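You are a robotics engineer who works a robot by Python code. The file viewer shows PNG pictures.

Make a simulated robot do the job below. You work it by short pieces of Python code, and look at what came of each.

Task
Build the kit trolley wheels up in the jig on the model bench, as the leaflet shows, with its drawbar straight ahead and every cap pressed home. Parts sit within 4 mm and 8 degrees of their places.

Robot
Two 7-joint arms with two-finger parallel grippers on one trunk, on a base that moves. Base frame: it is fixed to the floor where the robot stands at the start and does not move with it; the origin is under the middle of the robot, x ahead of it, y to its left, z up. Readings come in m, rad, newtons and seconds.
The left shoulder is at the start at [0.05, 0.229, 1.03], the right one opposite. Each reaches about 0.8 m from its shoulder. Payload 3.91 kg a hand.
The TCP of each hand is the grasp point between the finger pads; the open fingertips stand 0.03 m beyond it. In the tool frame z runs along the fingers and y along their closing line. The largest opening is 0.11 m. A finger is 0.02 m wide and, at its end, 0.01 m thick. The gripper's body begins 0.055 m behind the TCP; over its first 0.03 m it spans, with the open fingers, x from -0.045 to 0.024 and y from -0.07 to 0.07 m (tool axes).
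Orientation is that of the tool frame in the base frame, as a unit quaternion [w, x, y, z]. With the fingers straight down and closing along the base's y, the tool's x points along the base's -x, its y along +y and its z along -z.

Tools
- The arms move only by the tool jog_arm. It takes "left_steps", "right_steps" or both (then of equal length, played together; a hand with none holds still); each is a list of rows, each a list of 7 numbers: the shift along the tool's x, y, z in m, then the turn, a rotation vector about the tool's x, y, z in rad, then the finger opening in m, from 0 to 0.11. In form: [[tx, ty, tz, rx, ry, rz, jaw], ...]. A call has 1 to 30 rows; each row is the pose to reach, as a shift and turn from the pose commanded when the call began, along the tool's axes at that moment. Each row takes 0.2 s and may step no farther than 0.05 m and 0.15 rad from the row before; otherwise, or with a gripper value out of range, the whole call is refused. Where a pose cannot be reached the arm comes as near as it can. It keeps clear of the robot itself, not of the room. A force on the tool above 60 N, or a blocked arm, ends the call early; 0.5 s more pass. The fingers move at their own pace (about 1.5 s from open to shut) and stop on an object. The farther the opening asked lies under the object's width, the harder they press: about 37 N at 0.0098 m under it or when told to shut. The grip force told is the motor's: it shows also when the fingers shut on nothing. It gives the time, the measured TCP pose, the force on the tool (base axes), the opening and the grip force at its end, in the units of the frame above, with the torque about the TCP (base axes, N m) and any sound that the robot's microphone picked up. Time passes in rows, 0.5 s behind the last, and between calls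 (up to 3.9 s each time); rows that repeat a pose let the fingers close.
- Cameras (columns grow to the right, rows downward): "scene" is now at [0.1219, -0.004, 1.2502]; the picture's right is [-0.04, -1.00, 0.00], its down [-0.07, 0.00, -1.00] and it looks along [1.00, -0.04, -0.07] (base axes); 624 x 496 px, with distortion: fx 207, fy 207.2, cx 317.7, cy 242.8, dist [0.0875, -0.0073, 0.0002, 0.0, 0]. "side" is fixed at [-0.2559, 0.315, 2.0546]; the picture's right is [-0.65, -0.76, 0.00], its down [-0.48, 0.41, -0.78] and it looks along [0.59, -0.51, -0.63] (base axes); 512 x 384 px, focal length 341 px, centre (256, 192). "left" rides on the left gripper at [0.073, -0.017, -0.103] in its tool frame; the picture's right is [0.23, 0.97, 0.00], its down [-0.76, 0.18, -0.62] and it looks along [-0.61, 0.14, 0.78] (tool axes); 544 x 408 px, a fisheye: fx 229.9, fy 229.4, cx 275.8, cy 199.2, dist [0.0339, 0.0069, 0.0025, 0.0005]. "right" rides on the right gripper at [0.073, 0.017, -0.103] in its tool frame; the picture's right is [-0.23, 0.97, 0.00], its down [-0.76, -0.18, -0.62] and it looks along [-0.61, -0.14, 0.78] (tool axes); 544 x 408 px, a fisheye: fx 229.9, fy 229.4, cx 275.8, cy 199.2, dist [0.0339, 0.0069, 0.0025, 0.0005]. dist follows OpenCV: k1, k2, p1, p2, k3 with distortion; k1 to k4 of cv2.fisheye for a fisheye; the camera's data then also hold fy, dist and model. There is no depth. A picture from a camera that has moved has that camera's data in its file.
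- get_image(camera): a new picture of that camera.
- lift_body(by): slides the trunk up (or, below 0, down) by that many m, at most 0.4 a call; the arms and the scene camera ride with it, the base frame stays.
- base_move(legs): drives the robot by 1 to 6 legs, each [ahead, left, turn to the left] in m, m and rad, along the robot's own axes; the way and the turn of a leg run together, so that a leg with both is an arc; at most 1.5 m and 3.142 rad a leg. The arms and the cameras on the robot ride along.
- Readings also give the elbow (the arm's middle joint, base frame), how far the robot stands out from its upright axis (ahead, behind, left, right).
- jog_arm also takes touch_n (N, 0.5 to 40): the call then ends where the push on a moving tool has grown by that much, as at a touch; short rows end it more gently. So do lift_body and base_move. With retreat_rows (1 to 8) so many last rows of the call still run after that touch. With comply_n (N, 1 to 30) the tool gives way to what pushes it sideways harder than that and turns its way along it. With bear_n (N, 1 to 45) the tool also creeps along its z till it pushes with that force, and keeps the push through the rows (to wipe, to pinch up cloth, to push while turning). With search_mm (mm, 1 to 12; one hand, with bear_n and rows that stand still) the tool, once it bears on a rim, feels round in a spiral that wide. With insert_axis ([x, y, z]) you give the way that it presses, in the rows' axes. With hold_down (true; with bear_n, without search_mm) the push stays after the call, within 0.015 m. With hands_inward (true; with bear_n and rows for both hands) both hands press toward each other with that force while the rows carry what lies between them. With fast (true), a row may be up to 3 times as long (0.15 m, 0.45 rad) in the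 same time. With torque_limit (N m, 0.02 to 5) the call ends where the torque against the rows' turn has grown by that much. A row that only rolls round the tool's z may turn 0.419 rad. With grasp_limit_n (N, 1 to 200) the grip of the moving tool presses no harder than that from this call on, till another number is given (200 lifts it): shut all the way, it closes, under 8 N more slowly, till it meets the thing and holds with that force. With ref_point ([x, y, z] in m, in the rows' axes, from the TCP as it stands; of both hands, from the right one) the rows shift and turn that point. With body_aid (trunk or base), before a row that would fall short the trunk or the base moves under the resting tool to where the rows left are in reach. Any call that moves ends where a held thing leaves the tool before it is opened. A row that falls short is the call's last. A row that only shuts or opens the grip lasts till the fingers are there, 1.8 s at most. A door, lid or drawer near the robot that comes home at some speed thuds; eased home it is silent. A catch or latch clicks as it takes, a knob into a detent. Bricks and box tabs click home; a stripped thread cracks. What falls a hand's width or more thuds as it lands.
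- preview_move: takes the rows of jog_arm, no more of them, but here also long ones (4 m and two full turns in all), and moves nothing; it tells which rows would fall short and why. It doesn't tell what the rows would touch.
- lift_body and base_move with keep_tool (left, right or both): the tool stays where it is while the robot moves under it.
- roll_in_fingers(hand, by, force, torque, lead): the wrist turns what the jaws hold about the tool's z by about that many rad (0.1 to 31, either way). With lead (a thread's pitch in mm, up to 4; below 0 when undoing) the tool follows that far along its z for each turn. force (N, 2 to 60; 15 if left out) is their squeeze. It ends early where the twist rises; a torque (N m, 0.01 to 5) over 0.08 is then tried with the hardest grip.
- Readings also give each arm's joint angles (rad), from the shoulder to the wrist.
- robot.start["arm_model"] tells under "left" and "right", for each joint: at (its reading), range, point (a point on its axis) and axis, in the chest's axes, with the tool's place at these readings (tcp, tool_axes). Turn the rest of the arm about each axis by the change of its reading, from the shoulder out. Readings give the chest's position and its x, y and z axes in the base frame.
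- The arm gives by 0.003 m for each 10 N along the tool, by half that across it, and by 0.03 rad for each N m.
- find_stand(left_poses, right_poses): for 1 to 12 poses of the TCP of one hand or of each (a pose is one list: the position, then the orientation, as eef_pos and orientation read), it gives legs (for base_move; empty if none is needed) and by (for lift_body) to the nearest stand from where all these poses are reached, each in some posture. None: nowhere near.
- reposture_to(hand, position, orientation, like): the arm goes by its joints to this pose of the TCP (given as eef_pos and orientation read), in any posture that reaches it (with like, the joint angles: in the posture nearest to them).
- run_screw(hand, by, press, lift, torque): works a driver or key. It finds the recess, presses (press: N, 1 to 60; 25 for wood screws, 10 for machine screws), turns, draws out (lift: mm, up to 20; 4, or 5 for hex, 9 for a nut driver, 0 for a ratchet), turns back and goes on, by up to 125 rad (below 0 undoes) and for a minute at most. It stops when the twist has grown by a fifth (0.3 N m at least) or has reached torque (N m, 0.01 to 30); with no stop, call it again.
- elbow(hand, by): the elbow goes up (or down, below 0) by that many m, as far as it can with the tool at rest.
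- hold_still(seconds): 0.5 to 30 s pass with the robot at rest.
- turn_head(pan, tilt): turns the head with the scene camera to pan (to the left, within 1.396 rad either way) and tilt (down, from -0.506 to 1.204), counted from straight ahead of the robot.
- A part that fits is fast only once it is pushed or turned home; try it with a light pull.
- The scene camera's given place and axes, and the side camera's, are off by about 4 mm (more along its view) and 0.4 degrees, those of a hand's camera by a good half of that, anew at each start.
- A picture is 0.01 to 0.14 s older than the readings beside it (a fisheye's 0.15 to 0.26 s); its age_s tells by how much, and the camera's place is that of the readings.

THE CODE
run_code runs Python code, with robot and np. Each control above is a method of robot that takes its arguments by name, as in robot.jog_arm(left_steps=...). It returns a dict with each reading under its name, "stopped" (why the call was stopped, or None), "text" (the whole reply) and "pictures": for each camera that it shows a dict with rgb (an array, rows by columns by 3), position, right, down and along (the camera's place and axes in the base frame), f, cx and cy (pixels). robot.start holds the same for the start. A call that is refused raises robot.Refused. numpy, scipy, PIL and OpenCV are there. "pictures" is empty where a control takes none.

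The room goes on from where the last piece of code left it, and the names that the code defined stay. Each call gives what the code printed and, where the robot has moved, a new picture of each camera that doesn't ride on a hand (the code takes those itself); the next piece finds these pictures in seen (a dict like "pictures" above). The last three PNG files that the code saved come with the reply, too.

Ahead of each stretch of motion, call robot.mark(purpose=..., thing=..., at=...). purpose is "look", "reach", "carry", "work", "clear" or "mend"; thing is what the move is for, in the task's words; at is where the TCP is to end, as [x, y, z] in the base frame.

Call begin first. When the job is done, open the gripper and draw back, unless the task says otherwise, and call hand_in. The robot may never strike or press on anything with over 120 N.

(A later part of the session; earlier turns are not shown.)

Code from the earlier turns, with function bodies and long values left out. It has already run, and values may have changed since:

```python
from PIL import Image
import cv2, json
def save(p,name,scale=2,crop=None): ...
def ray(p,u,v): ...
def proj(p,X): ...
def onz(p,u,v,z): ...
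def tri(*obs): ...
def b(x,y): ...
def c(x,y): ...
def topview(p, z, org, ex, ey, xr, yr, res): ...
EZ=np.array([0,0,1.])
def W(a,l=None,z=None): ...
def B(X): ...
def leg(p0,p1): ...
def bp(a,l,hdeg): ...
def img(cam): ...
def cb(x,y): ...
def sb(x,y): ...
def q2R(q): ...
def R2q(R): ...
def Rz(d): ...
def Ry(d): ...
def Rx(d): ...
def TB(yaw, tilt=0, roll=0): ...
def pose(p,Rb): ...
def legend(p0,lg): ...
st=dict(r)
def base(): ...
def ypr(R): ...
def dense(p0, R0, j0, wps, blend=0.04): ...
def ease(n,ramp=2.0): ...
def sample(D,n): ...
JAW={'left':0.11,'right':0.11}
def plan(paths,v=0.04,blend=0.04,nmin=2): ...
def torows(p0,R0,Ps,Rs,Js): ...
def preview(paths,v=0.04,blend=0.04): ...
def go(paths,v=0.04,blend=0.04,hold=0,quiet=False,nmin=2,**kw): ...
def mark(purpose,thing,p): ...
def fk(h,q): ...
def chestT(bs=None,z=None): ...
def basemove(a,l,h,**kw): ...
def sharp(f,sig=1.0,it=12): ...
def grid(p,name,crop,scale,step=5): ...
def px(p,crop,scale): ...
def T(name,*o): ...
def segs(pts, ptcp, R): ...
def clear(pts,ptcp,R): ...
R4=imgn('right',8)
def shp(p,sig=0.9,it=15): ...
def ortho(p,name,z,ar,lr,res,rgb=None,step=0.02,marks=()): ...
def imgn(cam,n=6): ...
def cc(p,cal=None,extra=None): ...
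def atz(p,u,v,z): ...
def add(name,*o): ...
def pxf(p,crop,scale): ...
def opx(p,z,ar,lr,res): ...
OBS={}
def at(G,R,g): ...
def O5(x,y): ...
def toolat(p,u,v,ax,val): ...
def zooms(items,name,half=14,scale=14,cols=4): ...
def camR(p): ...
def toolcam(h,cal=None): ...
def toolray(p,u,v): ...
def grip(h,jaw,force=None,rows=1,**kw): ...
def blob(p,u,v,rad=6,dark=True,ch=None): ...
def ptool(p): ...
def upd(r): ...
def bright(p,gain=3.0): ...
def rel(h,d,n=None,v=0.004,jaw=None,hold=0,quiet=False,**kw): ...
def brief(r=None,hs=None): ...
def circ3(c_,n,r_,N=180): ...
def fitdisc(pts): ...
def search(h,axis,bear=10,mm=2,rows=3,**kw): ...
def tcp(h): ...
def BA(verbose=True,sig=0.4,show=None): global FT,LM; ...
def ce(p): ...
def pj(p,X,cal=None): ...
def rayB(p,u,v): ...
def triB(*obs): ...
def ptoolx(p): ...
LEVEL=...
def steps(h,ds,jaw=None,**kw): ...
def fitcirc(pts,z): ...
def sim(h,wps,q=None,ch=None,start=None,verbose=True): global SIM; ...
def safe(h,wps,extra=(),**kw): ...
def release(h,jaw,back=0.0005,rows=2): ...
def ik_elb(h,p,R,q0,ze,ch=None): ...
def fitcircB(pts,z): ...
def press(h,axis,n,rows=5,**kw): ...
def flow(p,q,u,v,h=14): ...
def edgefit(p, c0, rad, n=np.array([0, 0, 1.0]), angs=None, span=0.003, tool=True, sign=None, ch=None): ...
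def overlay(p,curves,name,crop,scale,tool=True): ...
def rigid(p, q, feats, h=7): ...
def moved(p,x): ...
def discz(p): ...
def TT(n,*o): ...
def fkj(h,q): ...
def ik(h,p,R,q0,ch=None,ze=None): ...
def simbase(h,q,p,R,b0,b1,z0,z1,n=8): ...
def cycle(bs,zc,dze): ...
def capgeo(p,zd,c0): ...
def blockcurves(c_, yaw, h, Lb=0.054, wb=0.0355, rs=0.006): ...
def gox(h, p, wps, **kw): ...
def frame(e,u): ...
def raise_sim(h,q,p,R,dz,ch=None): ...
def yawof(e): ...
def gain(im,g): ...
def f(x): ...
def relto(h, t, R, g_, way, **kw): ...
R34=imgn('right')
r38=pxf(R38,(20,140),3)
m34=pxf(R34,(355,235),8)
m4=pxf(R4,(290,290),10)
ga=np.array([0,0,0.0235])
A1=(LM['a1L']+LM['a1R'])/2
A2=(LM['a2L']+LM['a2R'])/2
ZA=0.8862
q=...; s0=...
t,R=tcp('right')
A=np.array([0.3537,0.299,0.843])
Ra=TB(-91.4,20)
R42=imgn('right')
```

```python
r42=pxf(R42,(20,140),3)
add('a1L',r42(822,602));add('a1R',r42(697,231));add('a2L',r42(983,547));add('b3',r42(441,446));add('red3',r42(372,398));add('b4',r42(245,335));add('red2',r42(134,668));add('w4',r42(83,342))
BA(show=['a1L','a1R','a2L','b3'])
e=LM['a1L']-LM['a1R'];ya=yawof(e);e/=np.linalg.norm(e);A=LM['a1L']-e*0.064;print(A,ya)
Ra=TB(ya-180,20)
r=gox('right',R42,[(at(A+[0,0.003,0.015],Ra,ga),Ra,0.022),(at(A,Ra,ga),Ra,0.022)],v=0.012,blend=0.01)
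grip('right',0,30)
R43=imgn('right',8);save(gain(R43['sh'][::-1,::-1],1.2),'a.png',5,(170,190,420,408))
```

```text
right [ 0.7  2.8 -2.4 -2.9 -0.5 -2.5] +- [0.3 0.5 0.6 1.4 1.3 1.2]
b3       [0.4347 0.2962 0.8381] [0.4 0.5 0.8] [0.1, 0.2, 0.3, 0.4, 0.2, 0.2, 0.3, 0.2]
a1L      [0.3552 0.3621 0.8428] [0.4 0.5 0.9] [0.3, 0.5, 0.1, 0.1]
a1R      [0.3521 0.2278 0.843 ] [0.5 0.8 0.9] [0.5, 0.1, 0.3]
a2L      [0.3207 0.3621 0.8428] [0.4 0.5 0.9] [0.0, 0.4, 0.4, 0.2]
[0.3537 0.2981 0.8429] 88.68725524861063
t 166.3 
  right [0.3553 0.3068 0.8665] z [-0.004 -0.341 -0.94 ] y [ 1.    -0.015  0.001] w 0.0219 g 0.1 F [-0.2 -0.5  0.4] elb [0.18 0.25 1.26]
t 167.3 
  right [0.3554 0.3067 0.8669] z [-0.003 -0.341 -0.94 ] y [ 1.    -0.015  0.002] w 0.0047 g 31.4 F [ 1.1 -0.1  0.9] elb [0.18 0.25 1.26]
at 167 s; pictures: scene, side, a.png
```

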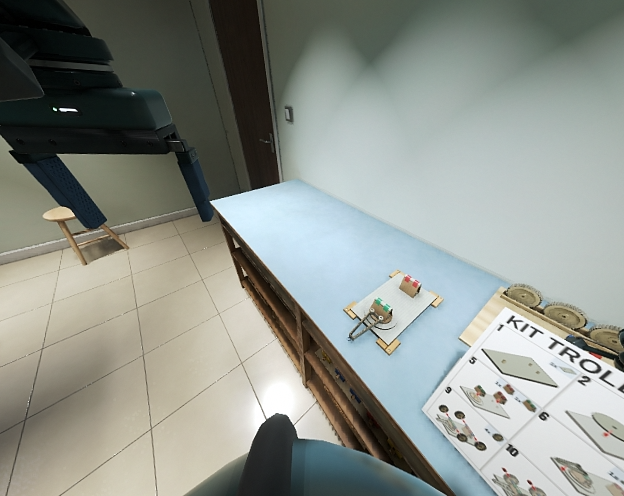

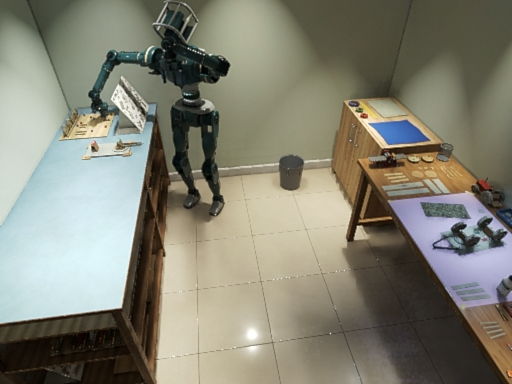

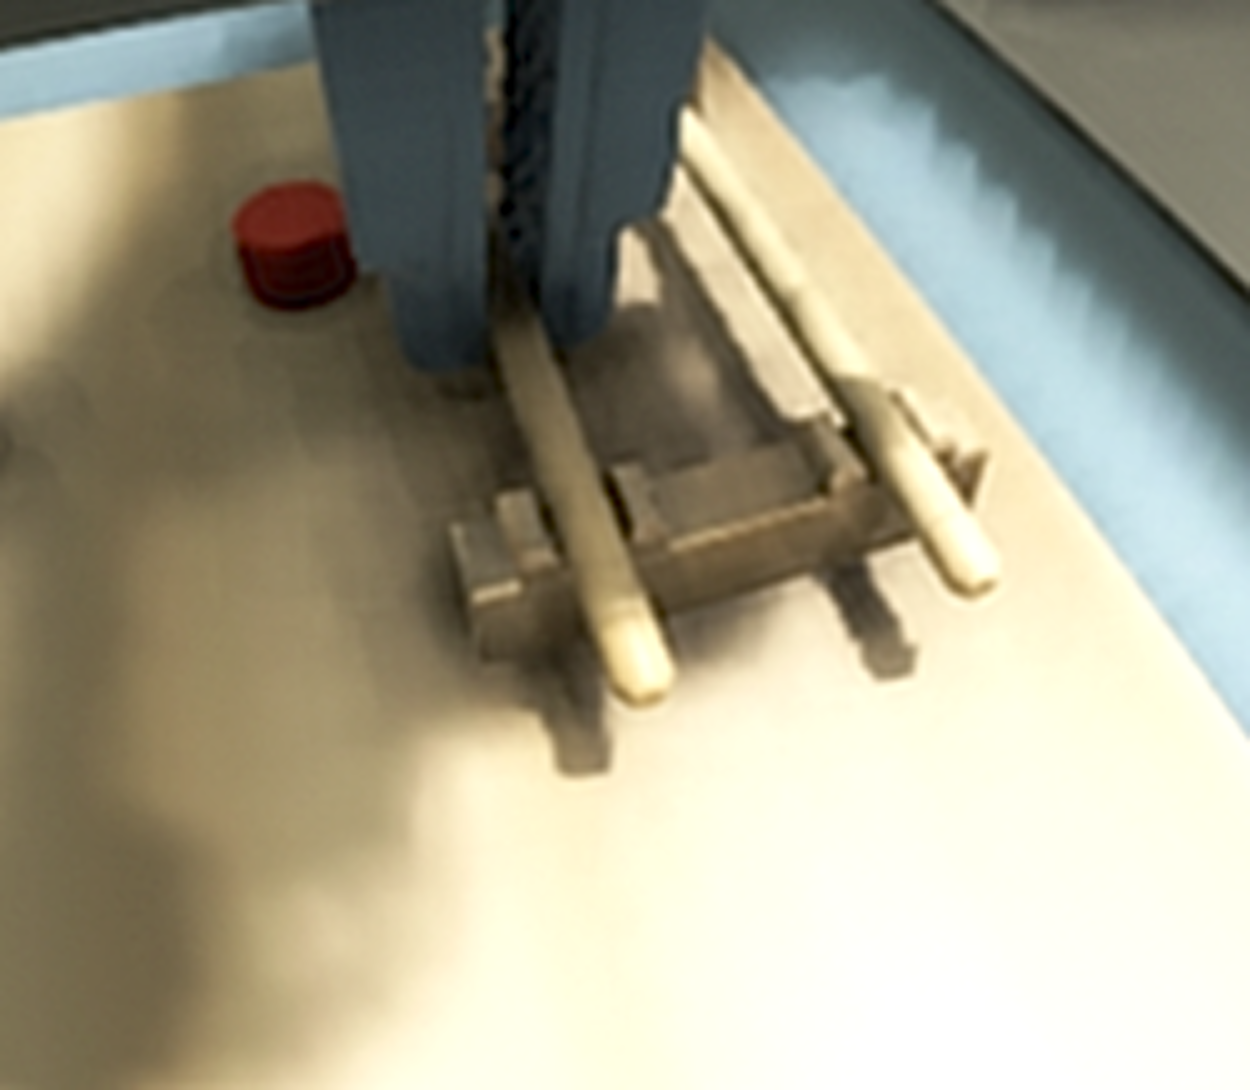

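```python
f43=pxf(R43,(170,190),5);add('a2L',f43(977,583));save(R43['sh'][::-1,::-1],'c.png',2,(20,140,524,408))
for n in ('b3','red3','b4','red2'): print(n,(np.array([543,407])-pj(R43,LM[n])[0]-[20,140])*2)
BA(show=['a2L'])
t,R=ptoolx(R43);tip=atz(*f43(647,690),LM['a1L'][2]);gt=R.T@(tip-t);print(tip,gt)
ea=R.T@np.array([0,1.,0]);ea[1]=0;ea/=np.linalg.norm(ea);ua=R.T@EZ;print(ea,ua)
Rax=frame(np.array([0,1.,0]),EZ)@frame(ea,ua).T
SR=np.array([0.3302,0.7283,ZA]);t,R=tcp('right');hov=at(SR+[0,-0.012,0],Rax,gt)
wps=[(t+[0,0.003,0.035],R,0),(t+[-0.005,0.05,0.09],R,0),(hov+[0,-0.06,0.05],Rax,0),(hov+[0,-0.02,0.005],Rax,0),(hov,Rax,0)]
mark('carry','rear axle into the red block\'s tube',at(SR+[0,0.048,0],Rax,gt))
safe('right',wps,[(at(SR+[0,0.048,0],Rax,gt),Rax)],blend=0.04)
R44=imgn('right',8);save(R44['sh'][::-1,::-1],'a.png',3,(20,140,524,408));save(gain(R44['sh'][::-1,::-1],1.2),'b.png',9,(240,290,380,408))
```

```text
b3 [266.7907 260.2256]
red3 [219.2467 226.5481]
b4 [138.9078 188.0768]
red2 [ 31.1786 420.11  ]
right [ 0.7  2.8 -2.6 -2.8 -0.6 -2.6] +- [0.3 0.5 0.6 1.4 1.3 1.2]
a2L      [0.3205 0.3621 0.8431] [0.4 0.5 0.9] [0.0, 0.4, 0.5, 0.2, 0.1]
[0.3554 0.3617 0.8431] [ 0.0588 -0.0008  0.0031]
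[ 0.9406  0.     -0.3395] [-0.3395  0.0023 -0.9406]
right err 0.0000 {'leaf': 0.041, 'wall': 0.124, 'back': 0.249, 'bench': 0.093} margin 0.38 q [ 1.27  0.49 -1.69  0.41 -1.63  1.51 -0.57] elb [0.15 0.57 1.19]
t 170.4 
  right [0.3292 0.6592 0.9086] z [ 0.004 -0.337 -0.941] y [ 1.    -0.001  0.005] w 0.0047 g 32.3 F [-0.2  0.2  1.3] elb [0.2  0.48 1.2 ]
at 170 s; pictures: scene, side, c.png, a.png, b.png
```

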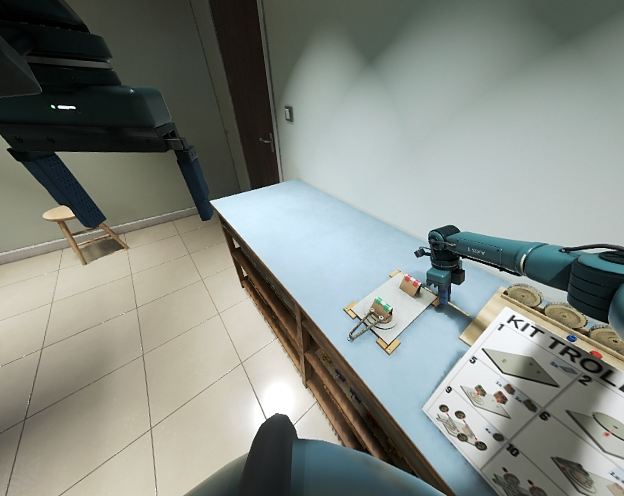

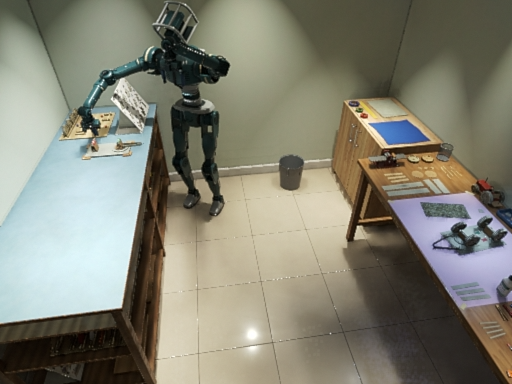

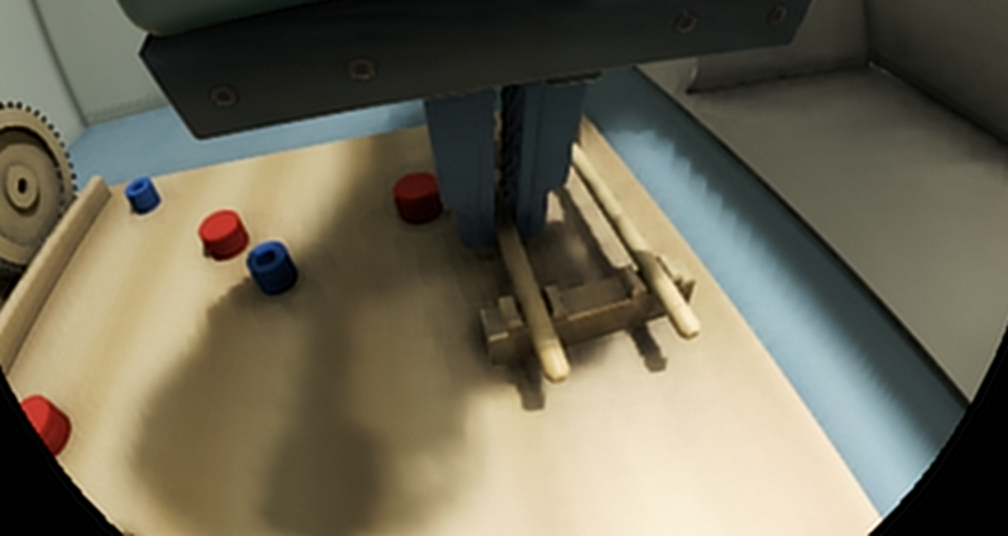

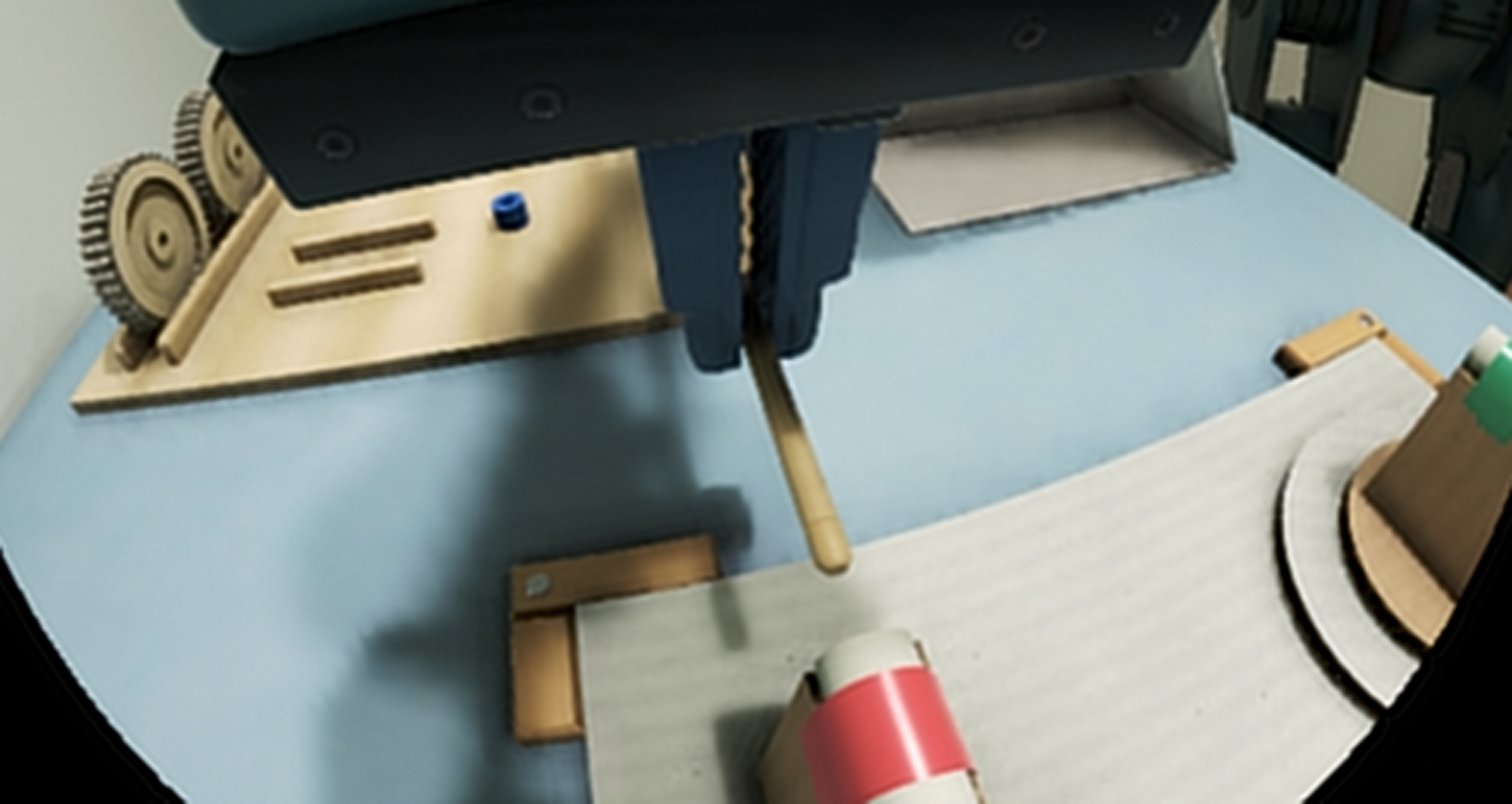

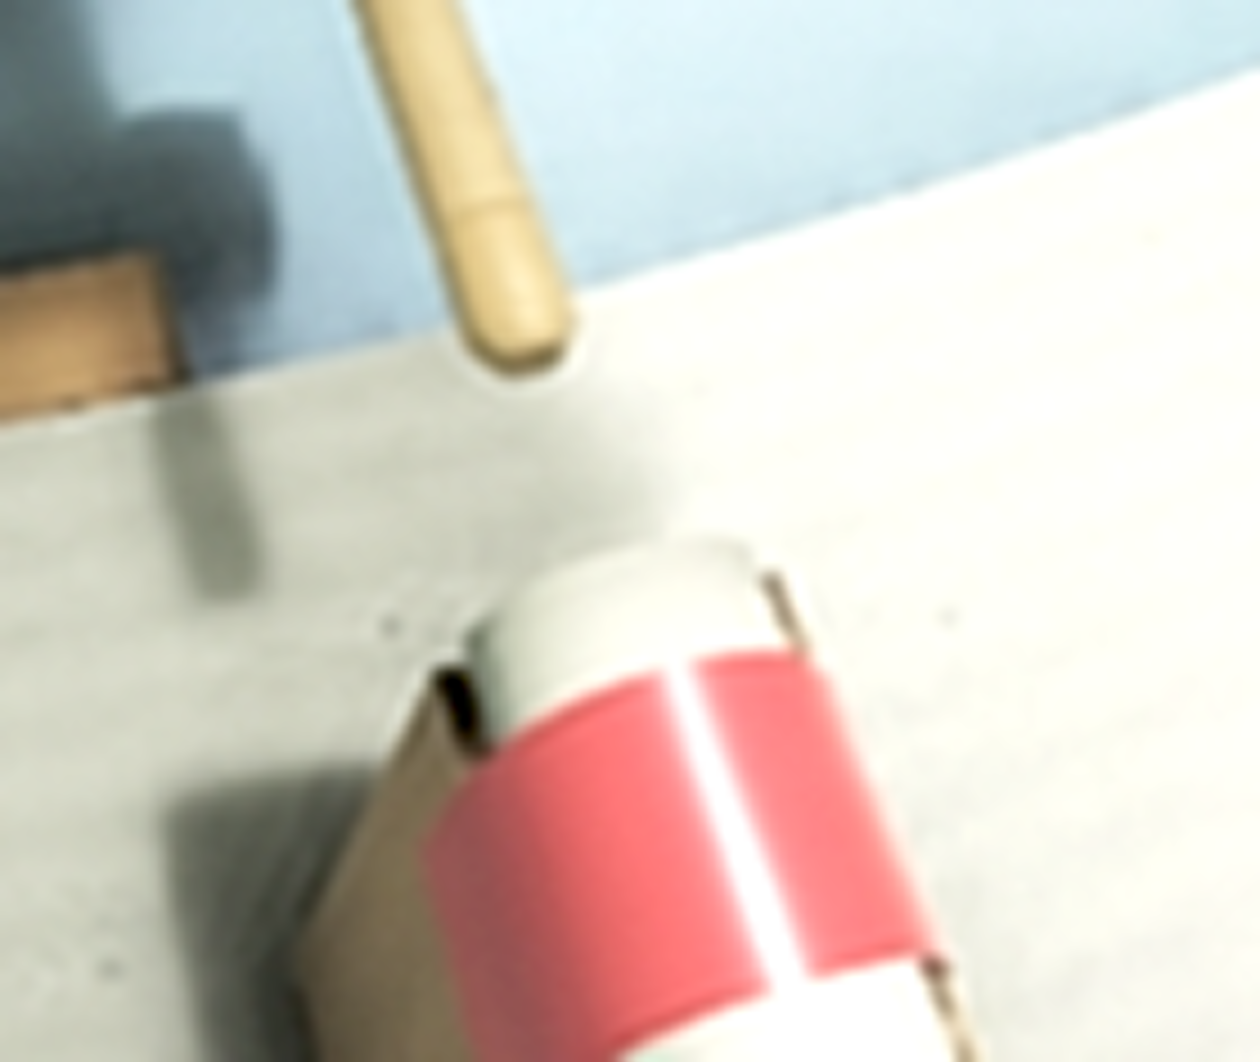

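```python
r44=pxf(R44,(20,140),3);f44=pxf(R44,(240,290),9);r43=pxf(R43,(20,140),2)
add('b3',r43(266,256));add('red3',r43(220,225));add('b4',r43(139,186));add('w4',r43(22,186))
add('sBR',r44(539,583));add('sFR',r44(1367,320));add('b1',r44(509,203));add('w1',r44(163,239));add('w2',r44(238,155))
BA(show=['a1L','a2L','sBR','pBR','w1'])
t,R=ptoolx(R43);tip=atz(*f43(647,690),LM['a1L'][2]);gt=R.T@(tip-t);ua=R.T@EZ;ea=np.array([ua[2],0,-ua[0]]);ea=-ea/np.linalg.norm(ea);print(gt,ea)
t,R=ptoolx(R44);tipz=(t+R@gt)[2];tip=atz(*f44(520,362),tipz);mid_=atz(*f44(407,0),tipz);print('tip',tip,t+R@gt,'dir',yawof(tip-mid_),R@ea)
ZA=LM['pBR'][2]+0.0565
eL=atz(*f44(468,650),ZA);eR=atz(*f44(760,570),ZA);print('mouth',eL,eR,(eL+eR)/2,ZA)
print('card',atz(*f44(437,672),ZA-0.005),atz(*f44(778,572),ZA-0.005))
c0=(eL+eR)/2
cv_=[circ3(c0,np.array([0,1.,0]),0.0065,30),circ3(c0+[0,0.0065,0],np.array([0,1.,0]),0.0068,30),circ3(tip-[0,0.002,0],np.array([0,1.,0]),0.0029,16),np.linspace(tip-[0,0.02,0],tip+[0,0.035,0],56)]
overlay(R44,cv_,'b.png',(250,295,360,408),9,tool=False)
```

```text
right [ 0.6  2.7 -2.6 -3.6 -0.1 -2. ] +- [0.2 0.5 0.5 1.4 1.2 1.1]
pBR      [0.3809 0.6823 0.8303] [0.6 0.5 0.8] [0.1, 0.1, 0.5, 0.3, 0.3, 0.2]
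sBR      [0.3909 0.6729 0.8267] [0.5 0.4 0.8] [0.5, 0.1, 0.4, 0.3, 0.2, 0.3, 0.4, 0.5]
w1       [0.5608 0.5196 0.8661] [0.7 0.5 0.8] [0.2, 0.3, 0.4, 0.2, 0.2, 0.6]
a1L      [0.3551 0.3621 0.8429] [0.4 0.4 0.9] [0.3, 0.5, 0.1, 0.1]
a2L      [0.3206 0.3621 0.8429] [0.4 0.4 0.9] [0.0, 0.4, 0.5, 0.2, 0.1]
[ 0.0589 -0.0007  0.0027] [ 0.9408 -0.     -0.339 ]
tip [0.3288 0.7147 0.8855] [0.3277 0.7138 0.8855] dir 88.12210354341144 [-0.0004  1.     -0.0011]
mouth [0.3358 0.7296 0.8868] [0.3217 0.7298 0.8868] [0.3287 0.7297 0.8868] 0.886784675831407
card [0.337  0.7285 0.8818] [0.3196 0.7285 0.8818]
at 170 s; pictures: b.png
```

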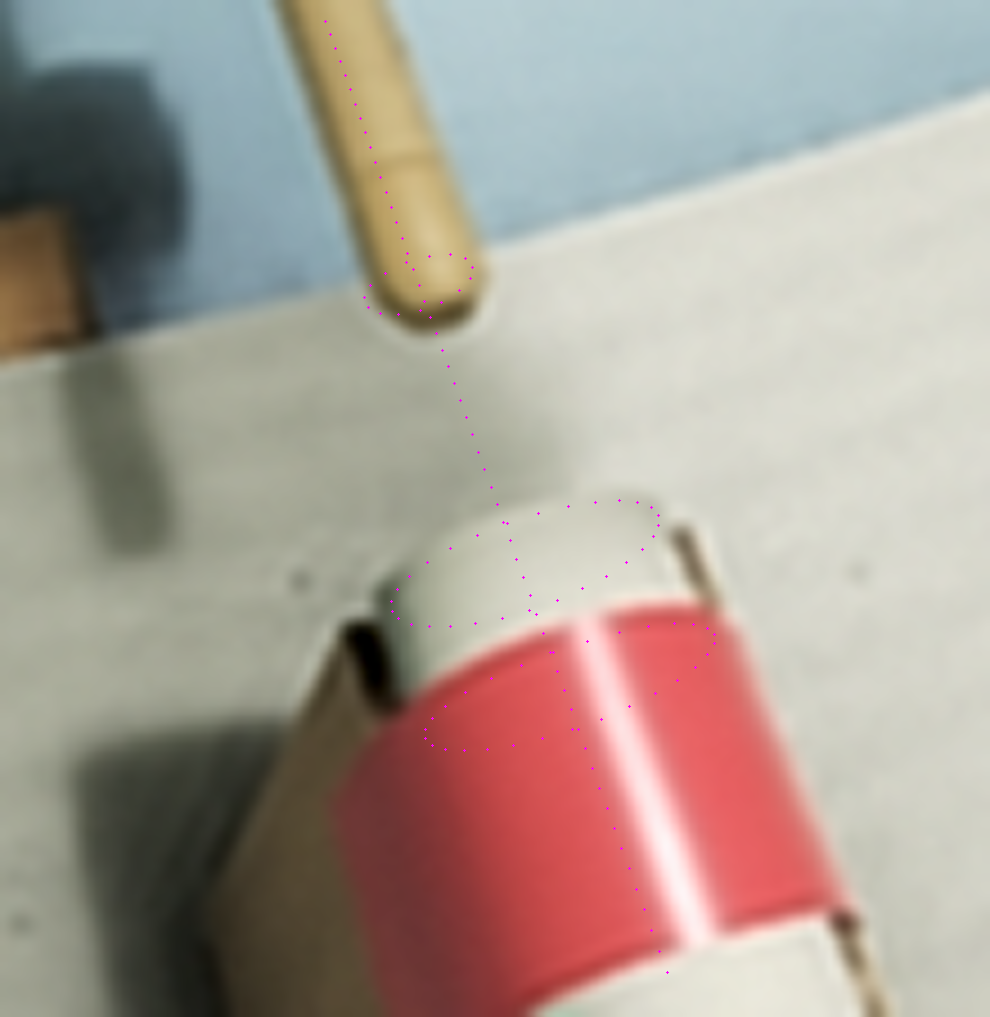

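```python
gt=R.T@(tip-t);Rn=Rz(0.6)@R
mark('work','rear axle: slide it into the tube',at([0.3286,0.7755,0.8866],Rn,gt))
way=[(np.array([0.3286,l_,0.8866]),Rn) for l_ in (0.719,0.7235,0.727,0.730,0.733,0.737,0.742,0.747,0.752,0.757,0.762,0.767,0.772,0.7755)]
r=relto('right',t,R,gt,way,touch_n=3.5)
t,R=tcp('right');print('tip',t+R@gt)
R45=imgn('right',6);save(R45['sh'][::-1,::-1],'a.png',4,(150,190,420,408))
```

```text
t 173.9 ['heard: pop', "stopped in row 14 (right hand): the force on the tool changed by as much as was asked; the commanded pose now lies on the row's line, as far along as the tool got"]
  right [0.3306 0.7169 0.9112] z [ 0.007 -0.34  -0.94 ] y [1.    0.008 0.004] w 0.0047 g 31.7 F [ 0.1 -1.3 -1.3] elb [0.17 0.55 1.19]
tip [0.3306 0.7723 0.8887]
at 174 s; pictures: scene, side, a.png
```

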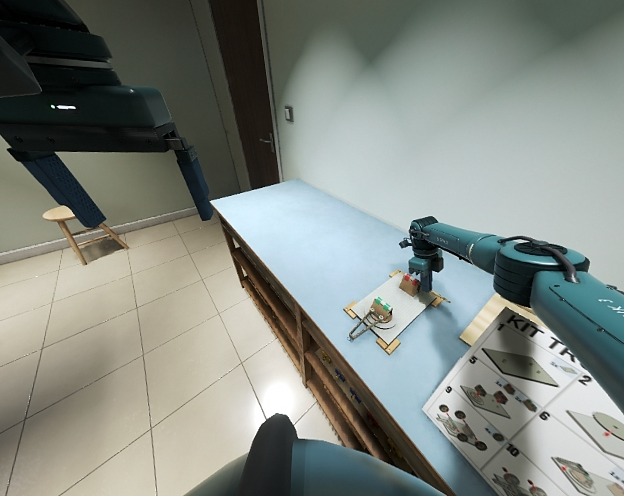

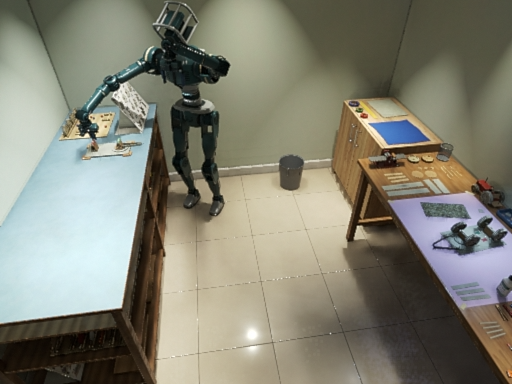

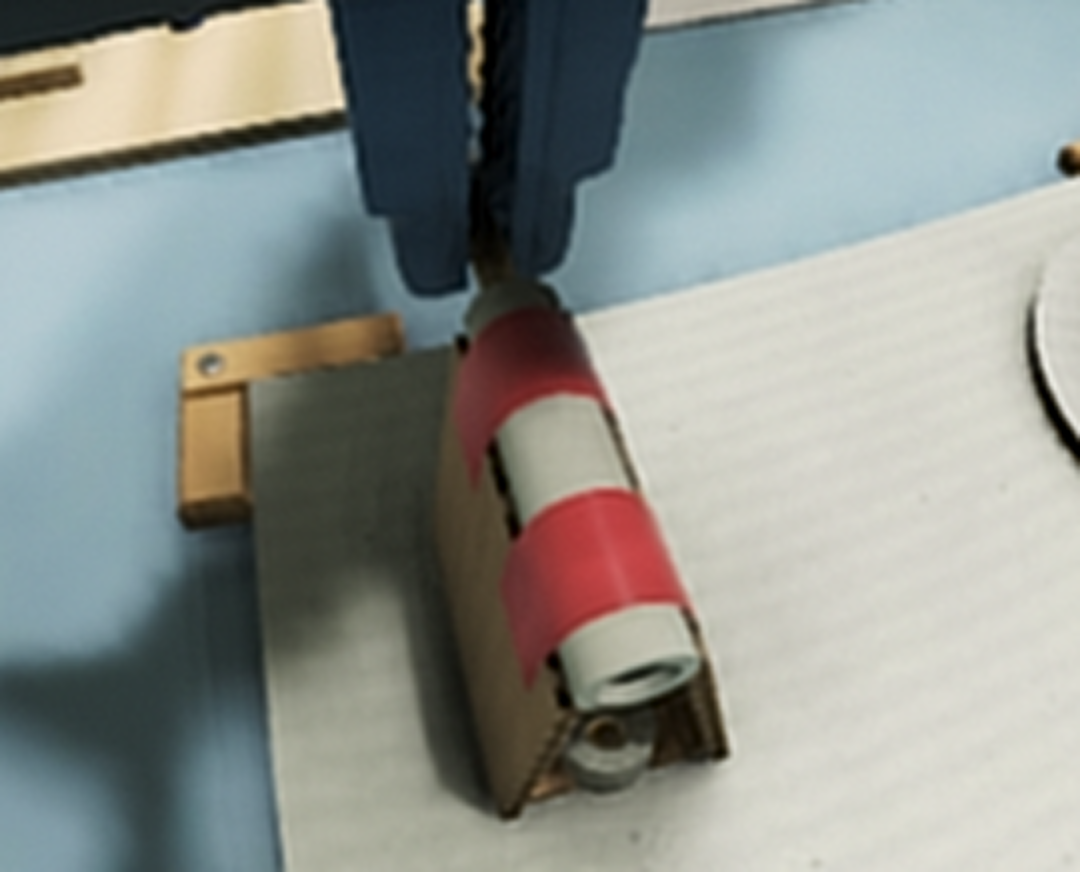

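```python
print(tcp('right'), base())
```

```text
(array([0.3306, 0.7169, 0.9112]), array([[-0.0062,  1.    ,  0.0066],
       [ 0.9405,  0.0081, -0.3398],
       [-0.3399,  0.0041, -0.9405]])) (np.float64(-0.315273916295959), np.float64(0.4710169399325341), np.float64(59.813643781331855))
at 174 s; pictures: none, as the robot has not moved
```

```python
R46=imgn('right',8); S46=imgn('scene',8)
save(R46['sh'][::-1,::-1],'a.png',3,(20,100,524,408))
save(S46['rgb'],'b.png',2)
```

```text
at 174 s; pictures: a.png, b.png
```

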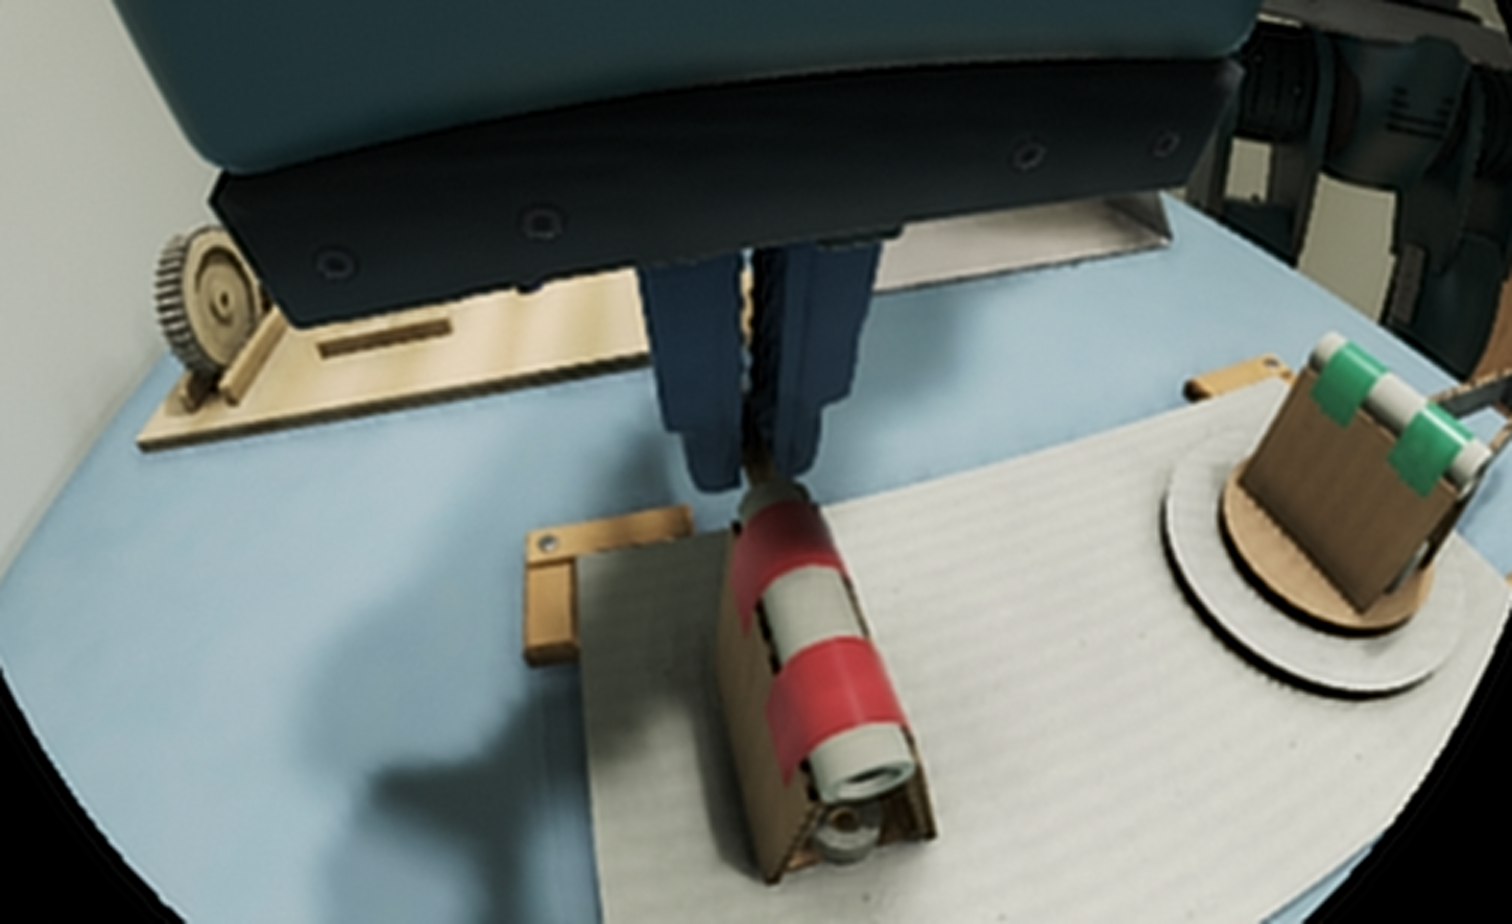

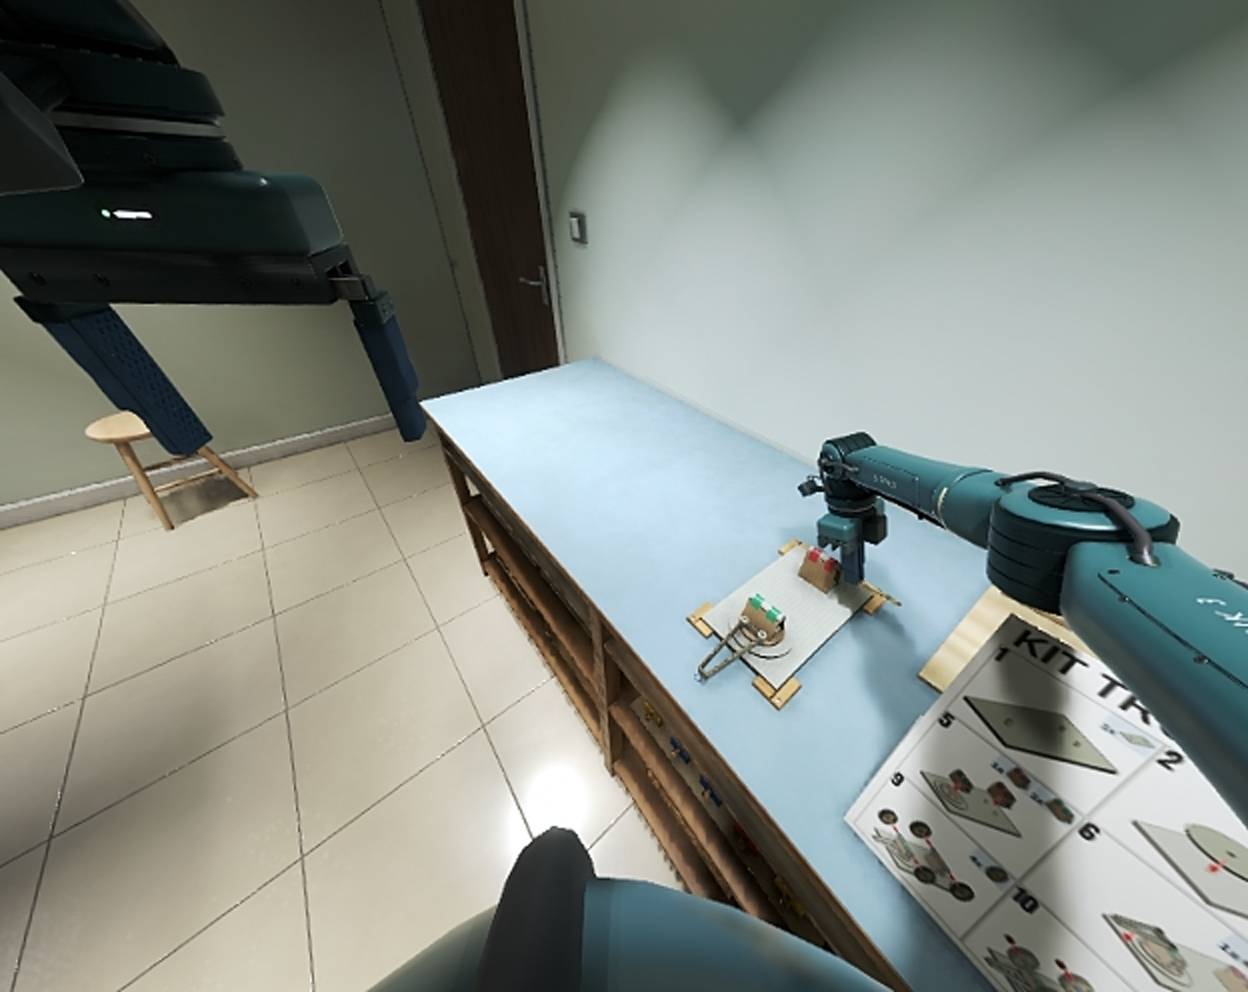

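```python
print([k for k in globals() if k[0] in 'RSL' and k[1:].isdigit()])
ims=[]
for p in (R43,R44,R45,R46):
    im=p['sh'][::-1,::-1][230:408,200:400]
    ims.append(cv2.resize(im,None,fx=4,fy=4,interpolation=cv2.INTER_CUBIC))
    print(p['tcp'][0], ypr(p['tcp'][1]))
Image.fromarray(np.vstack([np.hstack(ims[:2]),np.hstack(ims[2:])])).save('a.png')
save(S46['rgb'],'b.png',8,(330,250,470,360))
print(list(LM))
print(st['right_joint angles'], JAW)
```

```text
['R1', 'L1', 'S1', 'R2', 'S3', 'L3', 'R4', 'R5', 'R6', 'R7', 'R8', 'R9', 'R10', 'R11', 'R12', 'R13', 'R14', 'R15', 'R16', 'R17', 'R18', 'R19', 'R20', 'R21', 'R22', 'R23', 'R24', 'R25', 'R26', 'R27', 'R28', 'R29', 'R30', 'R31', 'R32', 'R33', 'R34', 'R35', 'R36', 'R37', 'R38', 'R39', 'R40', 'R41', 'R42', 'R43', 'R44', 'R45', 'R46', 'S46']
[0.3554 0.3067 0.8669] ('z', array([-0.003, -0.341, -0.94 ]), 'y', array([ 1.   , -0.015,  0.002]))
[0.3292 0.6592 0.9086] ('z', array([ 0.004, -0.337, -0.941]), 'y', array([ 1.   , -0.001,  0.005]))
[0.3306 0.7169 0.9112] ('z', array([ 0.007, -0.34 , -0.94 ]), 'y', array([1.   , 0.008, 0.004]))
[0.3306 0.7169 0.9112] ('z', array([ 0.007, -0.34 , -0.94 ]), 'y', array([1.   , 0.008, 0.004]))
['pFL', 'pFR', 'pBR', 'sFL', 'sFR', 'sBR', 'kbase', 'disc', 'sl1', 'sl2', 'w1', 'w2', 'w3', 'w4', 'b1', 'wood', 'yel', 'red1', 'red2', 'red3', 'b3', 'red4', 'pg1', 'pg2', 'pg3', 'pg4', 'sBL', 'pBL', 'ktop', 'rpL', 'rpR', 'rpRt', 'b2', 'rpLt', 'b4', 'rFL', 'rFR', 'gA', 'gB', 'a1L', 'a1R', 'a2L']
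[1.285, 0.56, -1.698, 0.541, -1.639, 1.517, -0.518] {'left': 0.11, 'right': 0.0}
at 174 s; pictures: a.png, b.png
```

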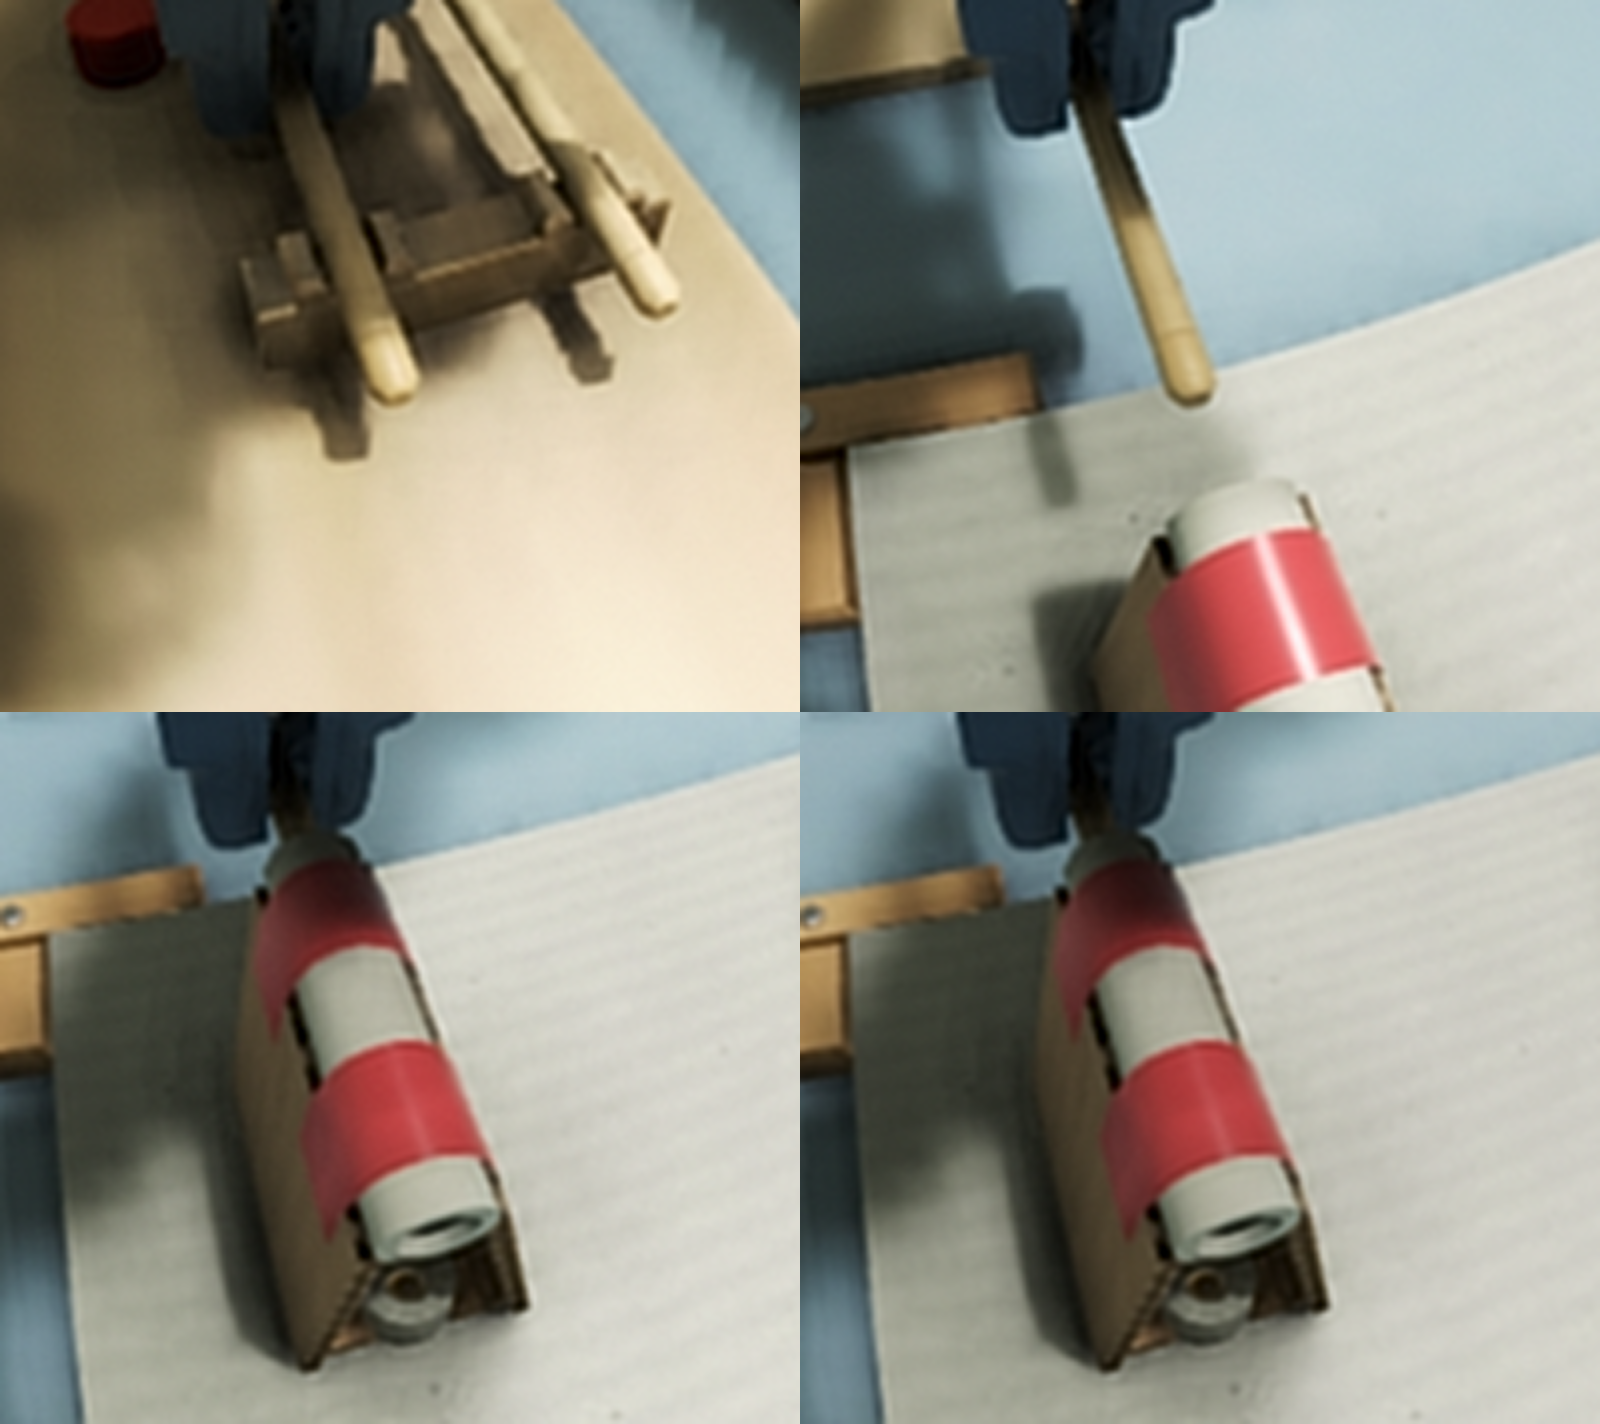

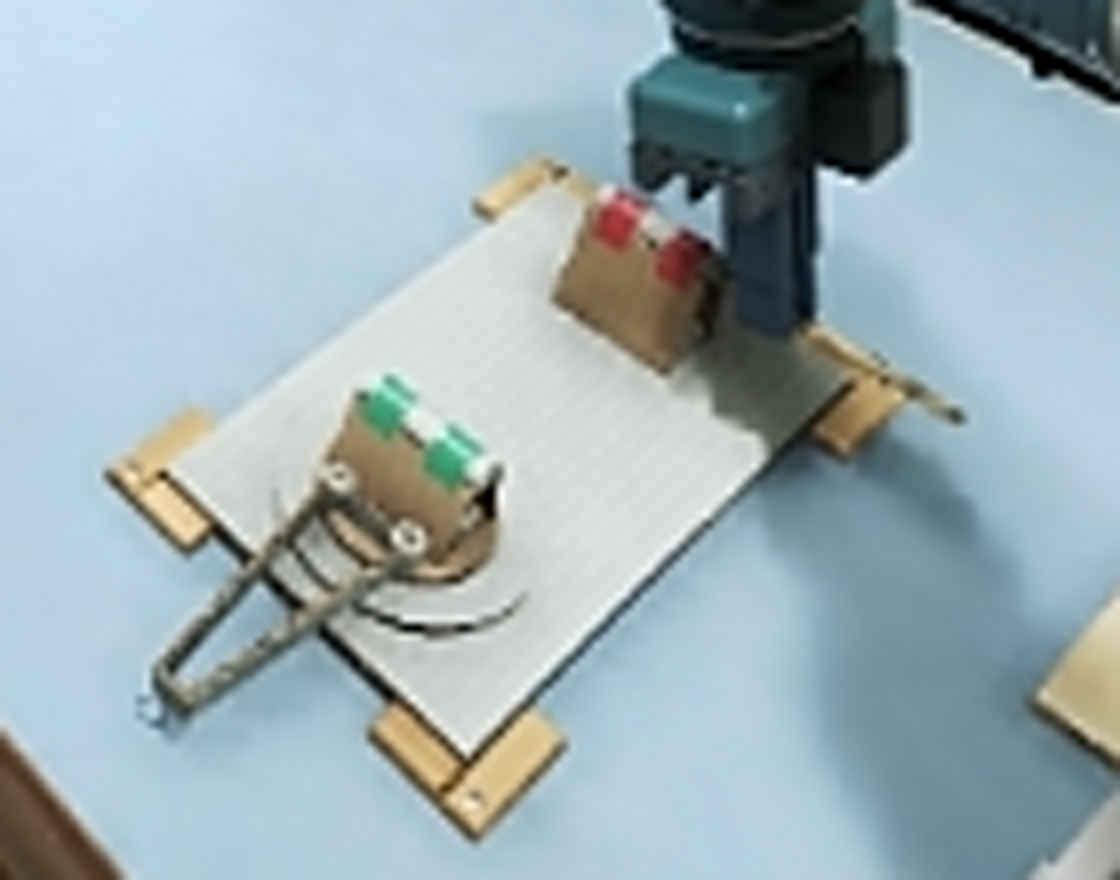

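```python
R0=TB(-90,0)
t,R=tcp('right')
wps=[(t+[0,-0.03,-0.001],TB(-90,18),0.020),(np.array([0.333,0.620,0.9085]),R0,0.016)]
sim('right',wps+[(np.array([0.333,0.68,0.9085]),R0,0),(np.array([0.333,0.67,0.945]),R0,0),(np.array([0.3295,0.756,0.945]),R0,0),(np.array([0.3295,0.756,0.925]),R0,0)])
mark('clear','axle',wps[-1][0])
release('right',0.020,back=0,rows=1)
R47=imgn('right',6)
save(R47['sh'][::-1,::-1],'a.png',3,(20,140,524,408))
```

```text
right err 0.0000 {'leaf': 0.044, 'wall': 0.279, 'back': 0.272, 'bench': 0.128} margin 0.50 q [ 1.29  0.73 -1.59  0.81 -1.58  1.27 -0.44] elb [0.19 0.51 1.2 ]
t 174.6 
  right [0.3305 0.7174 0.9115] z [ 0.007 -0.342 -0.94 ] y [1.    0.008 0.005] w 0.0198 g 0.1 F [ 0.5 -0.2 -0.5] elb [0.17 0.55 1.19]
at 175 s; pictures: scene, side, a.png
```

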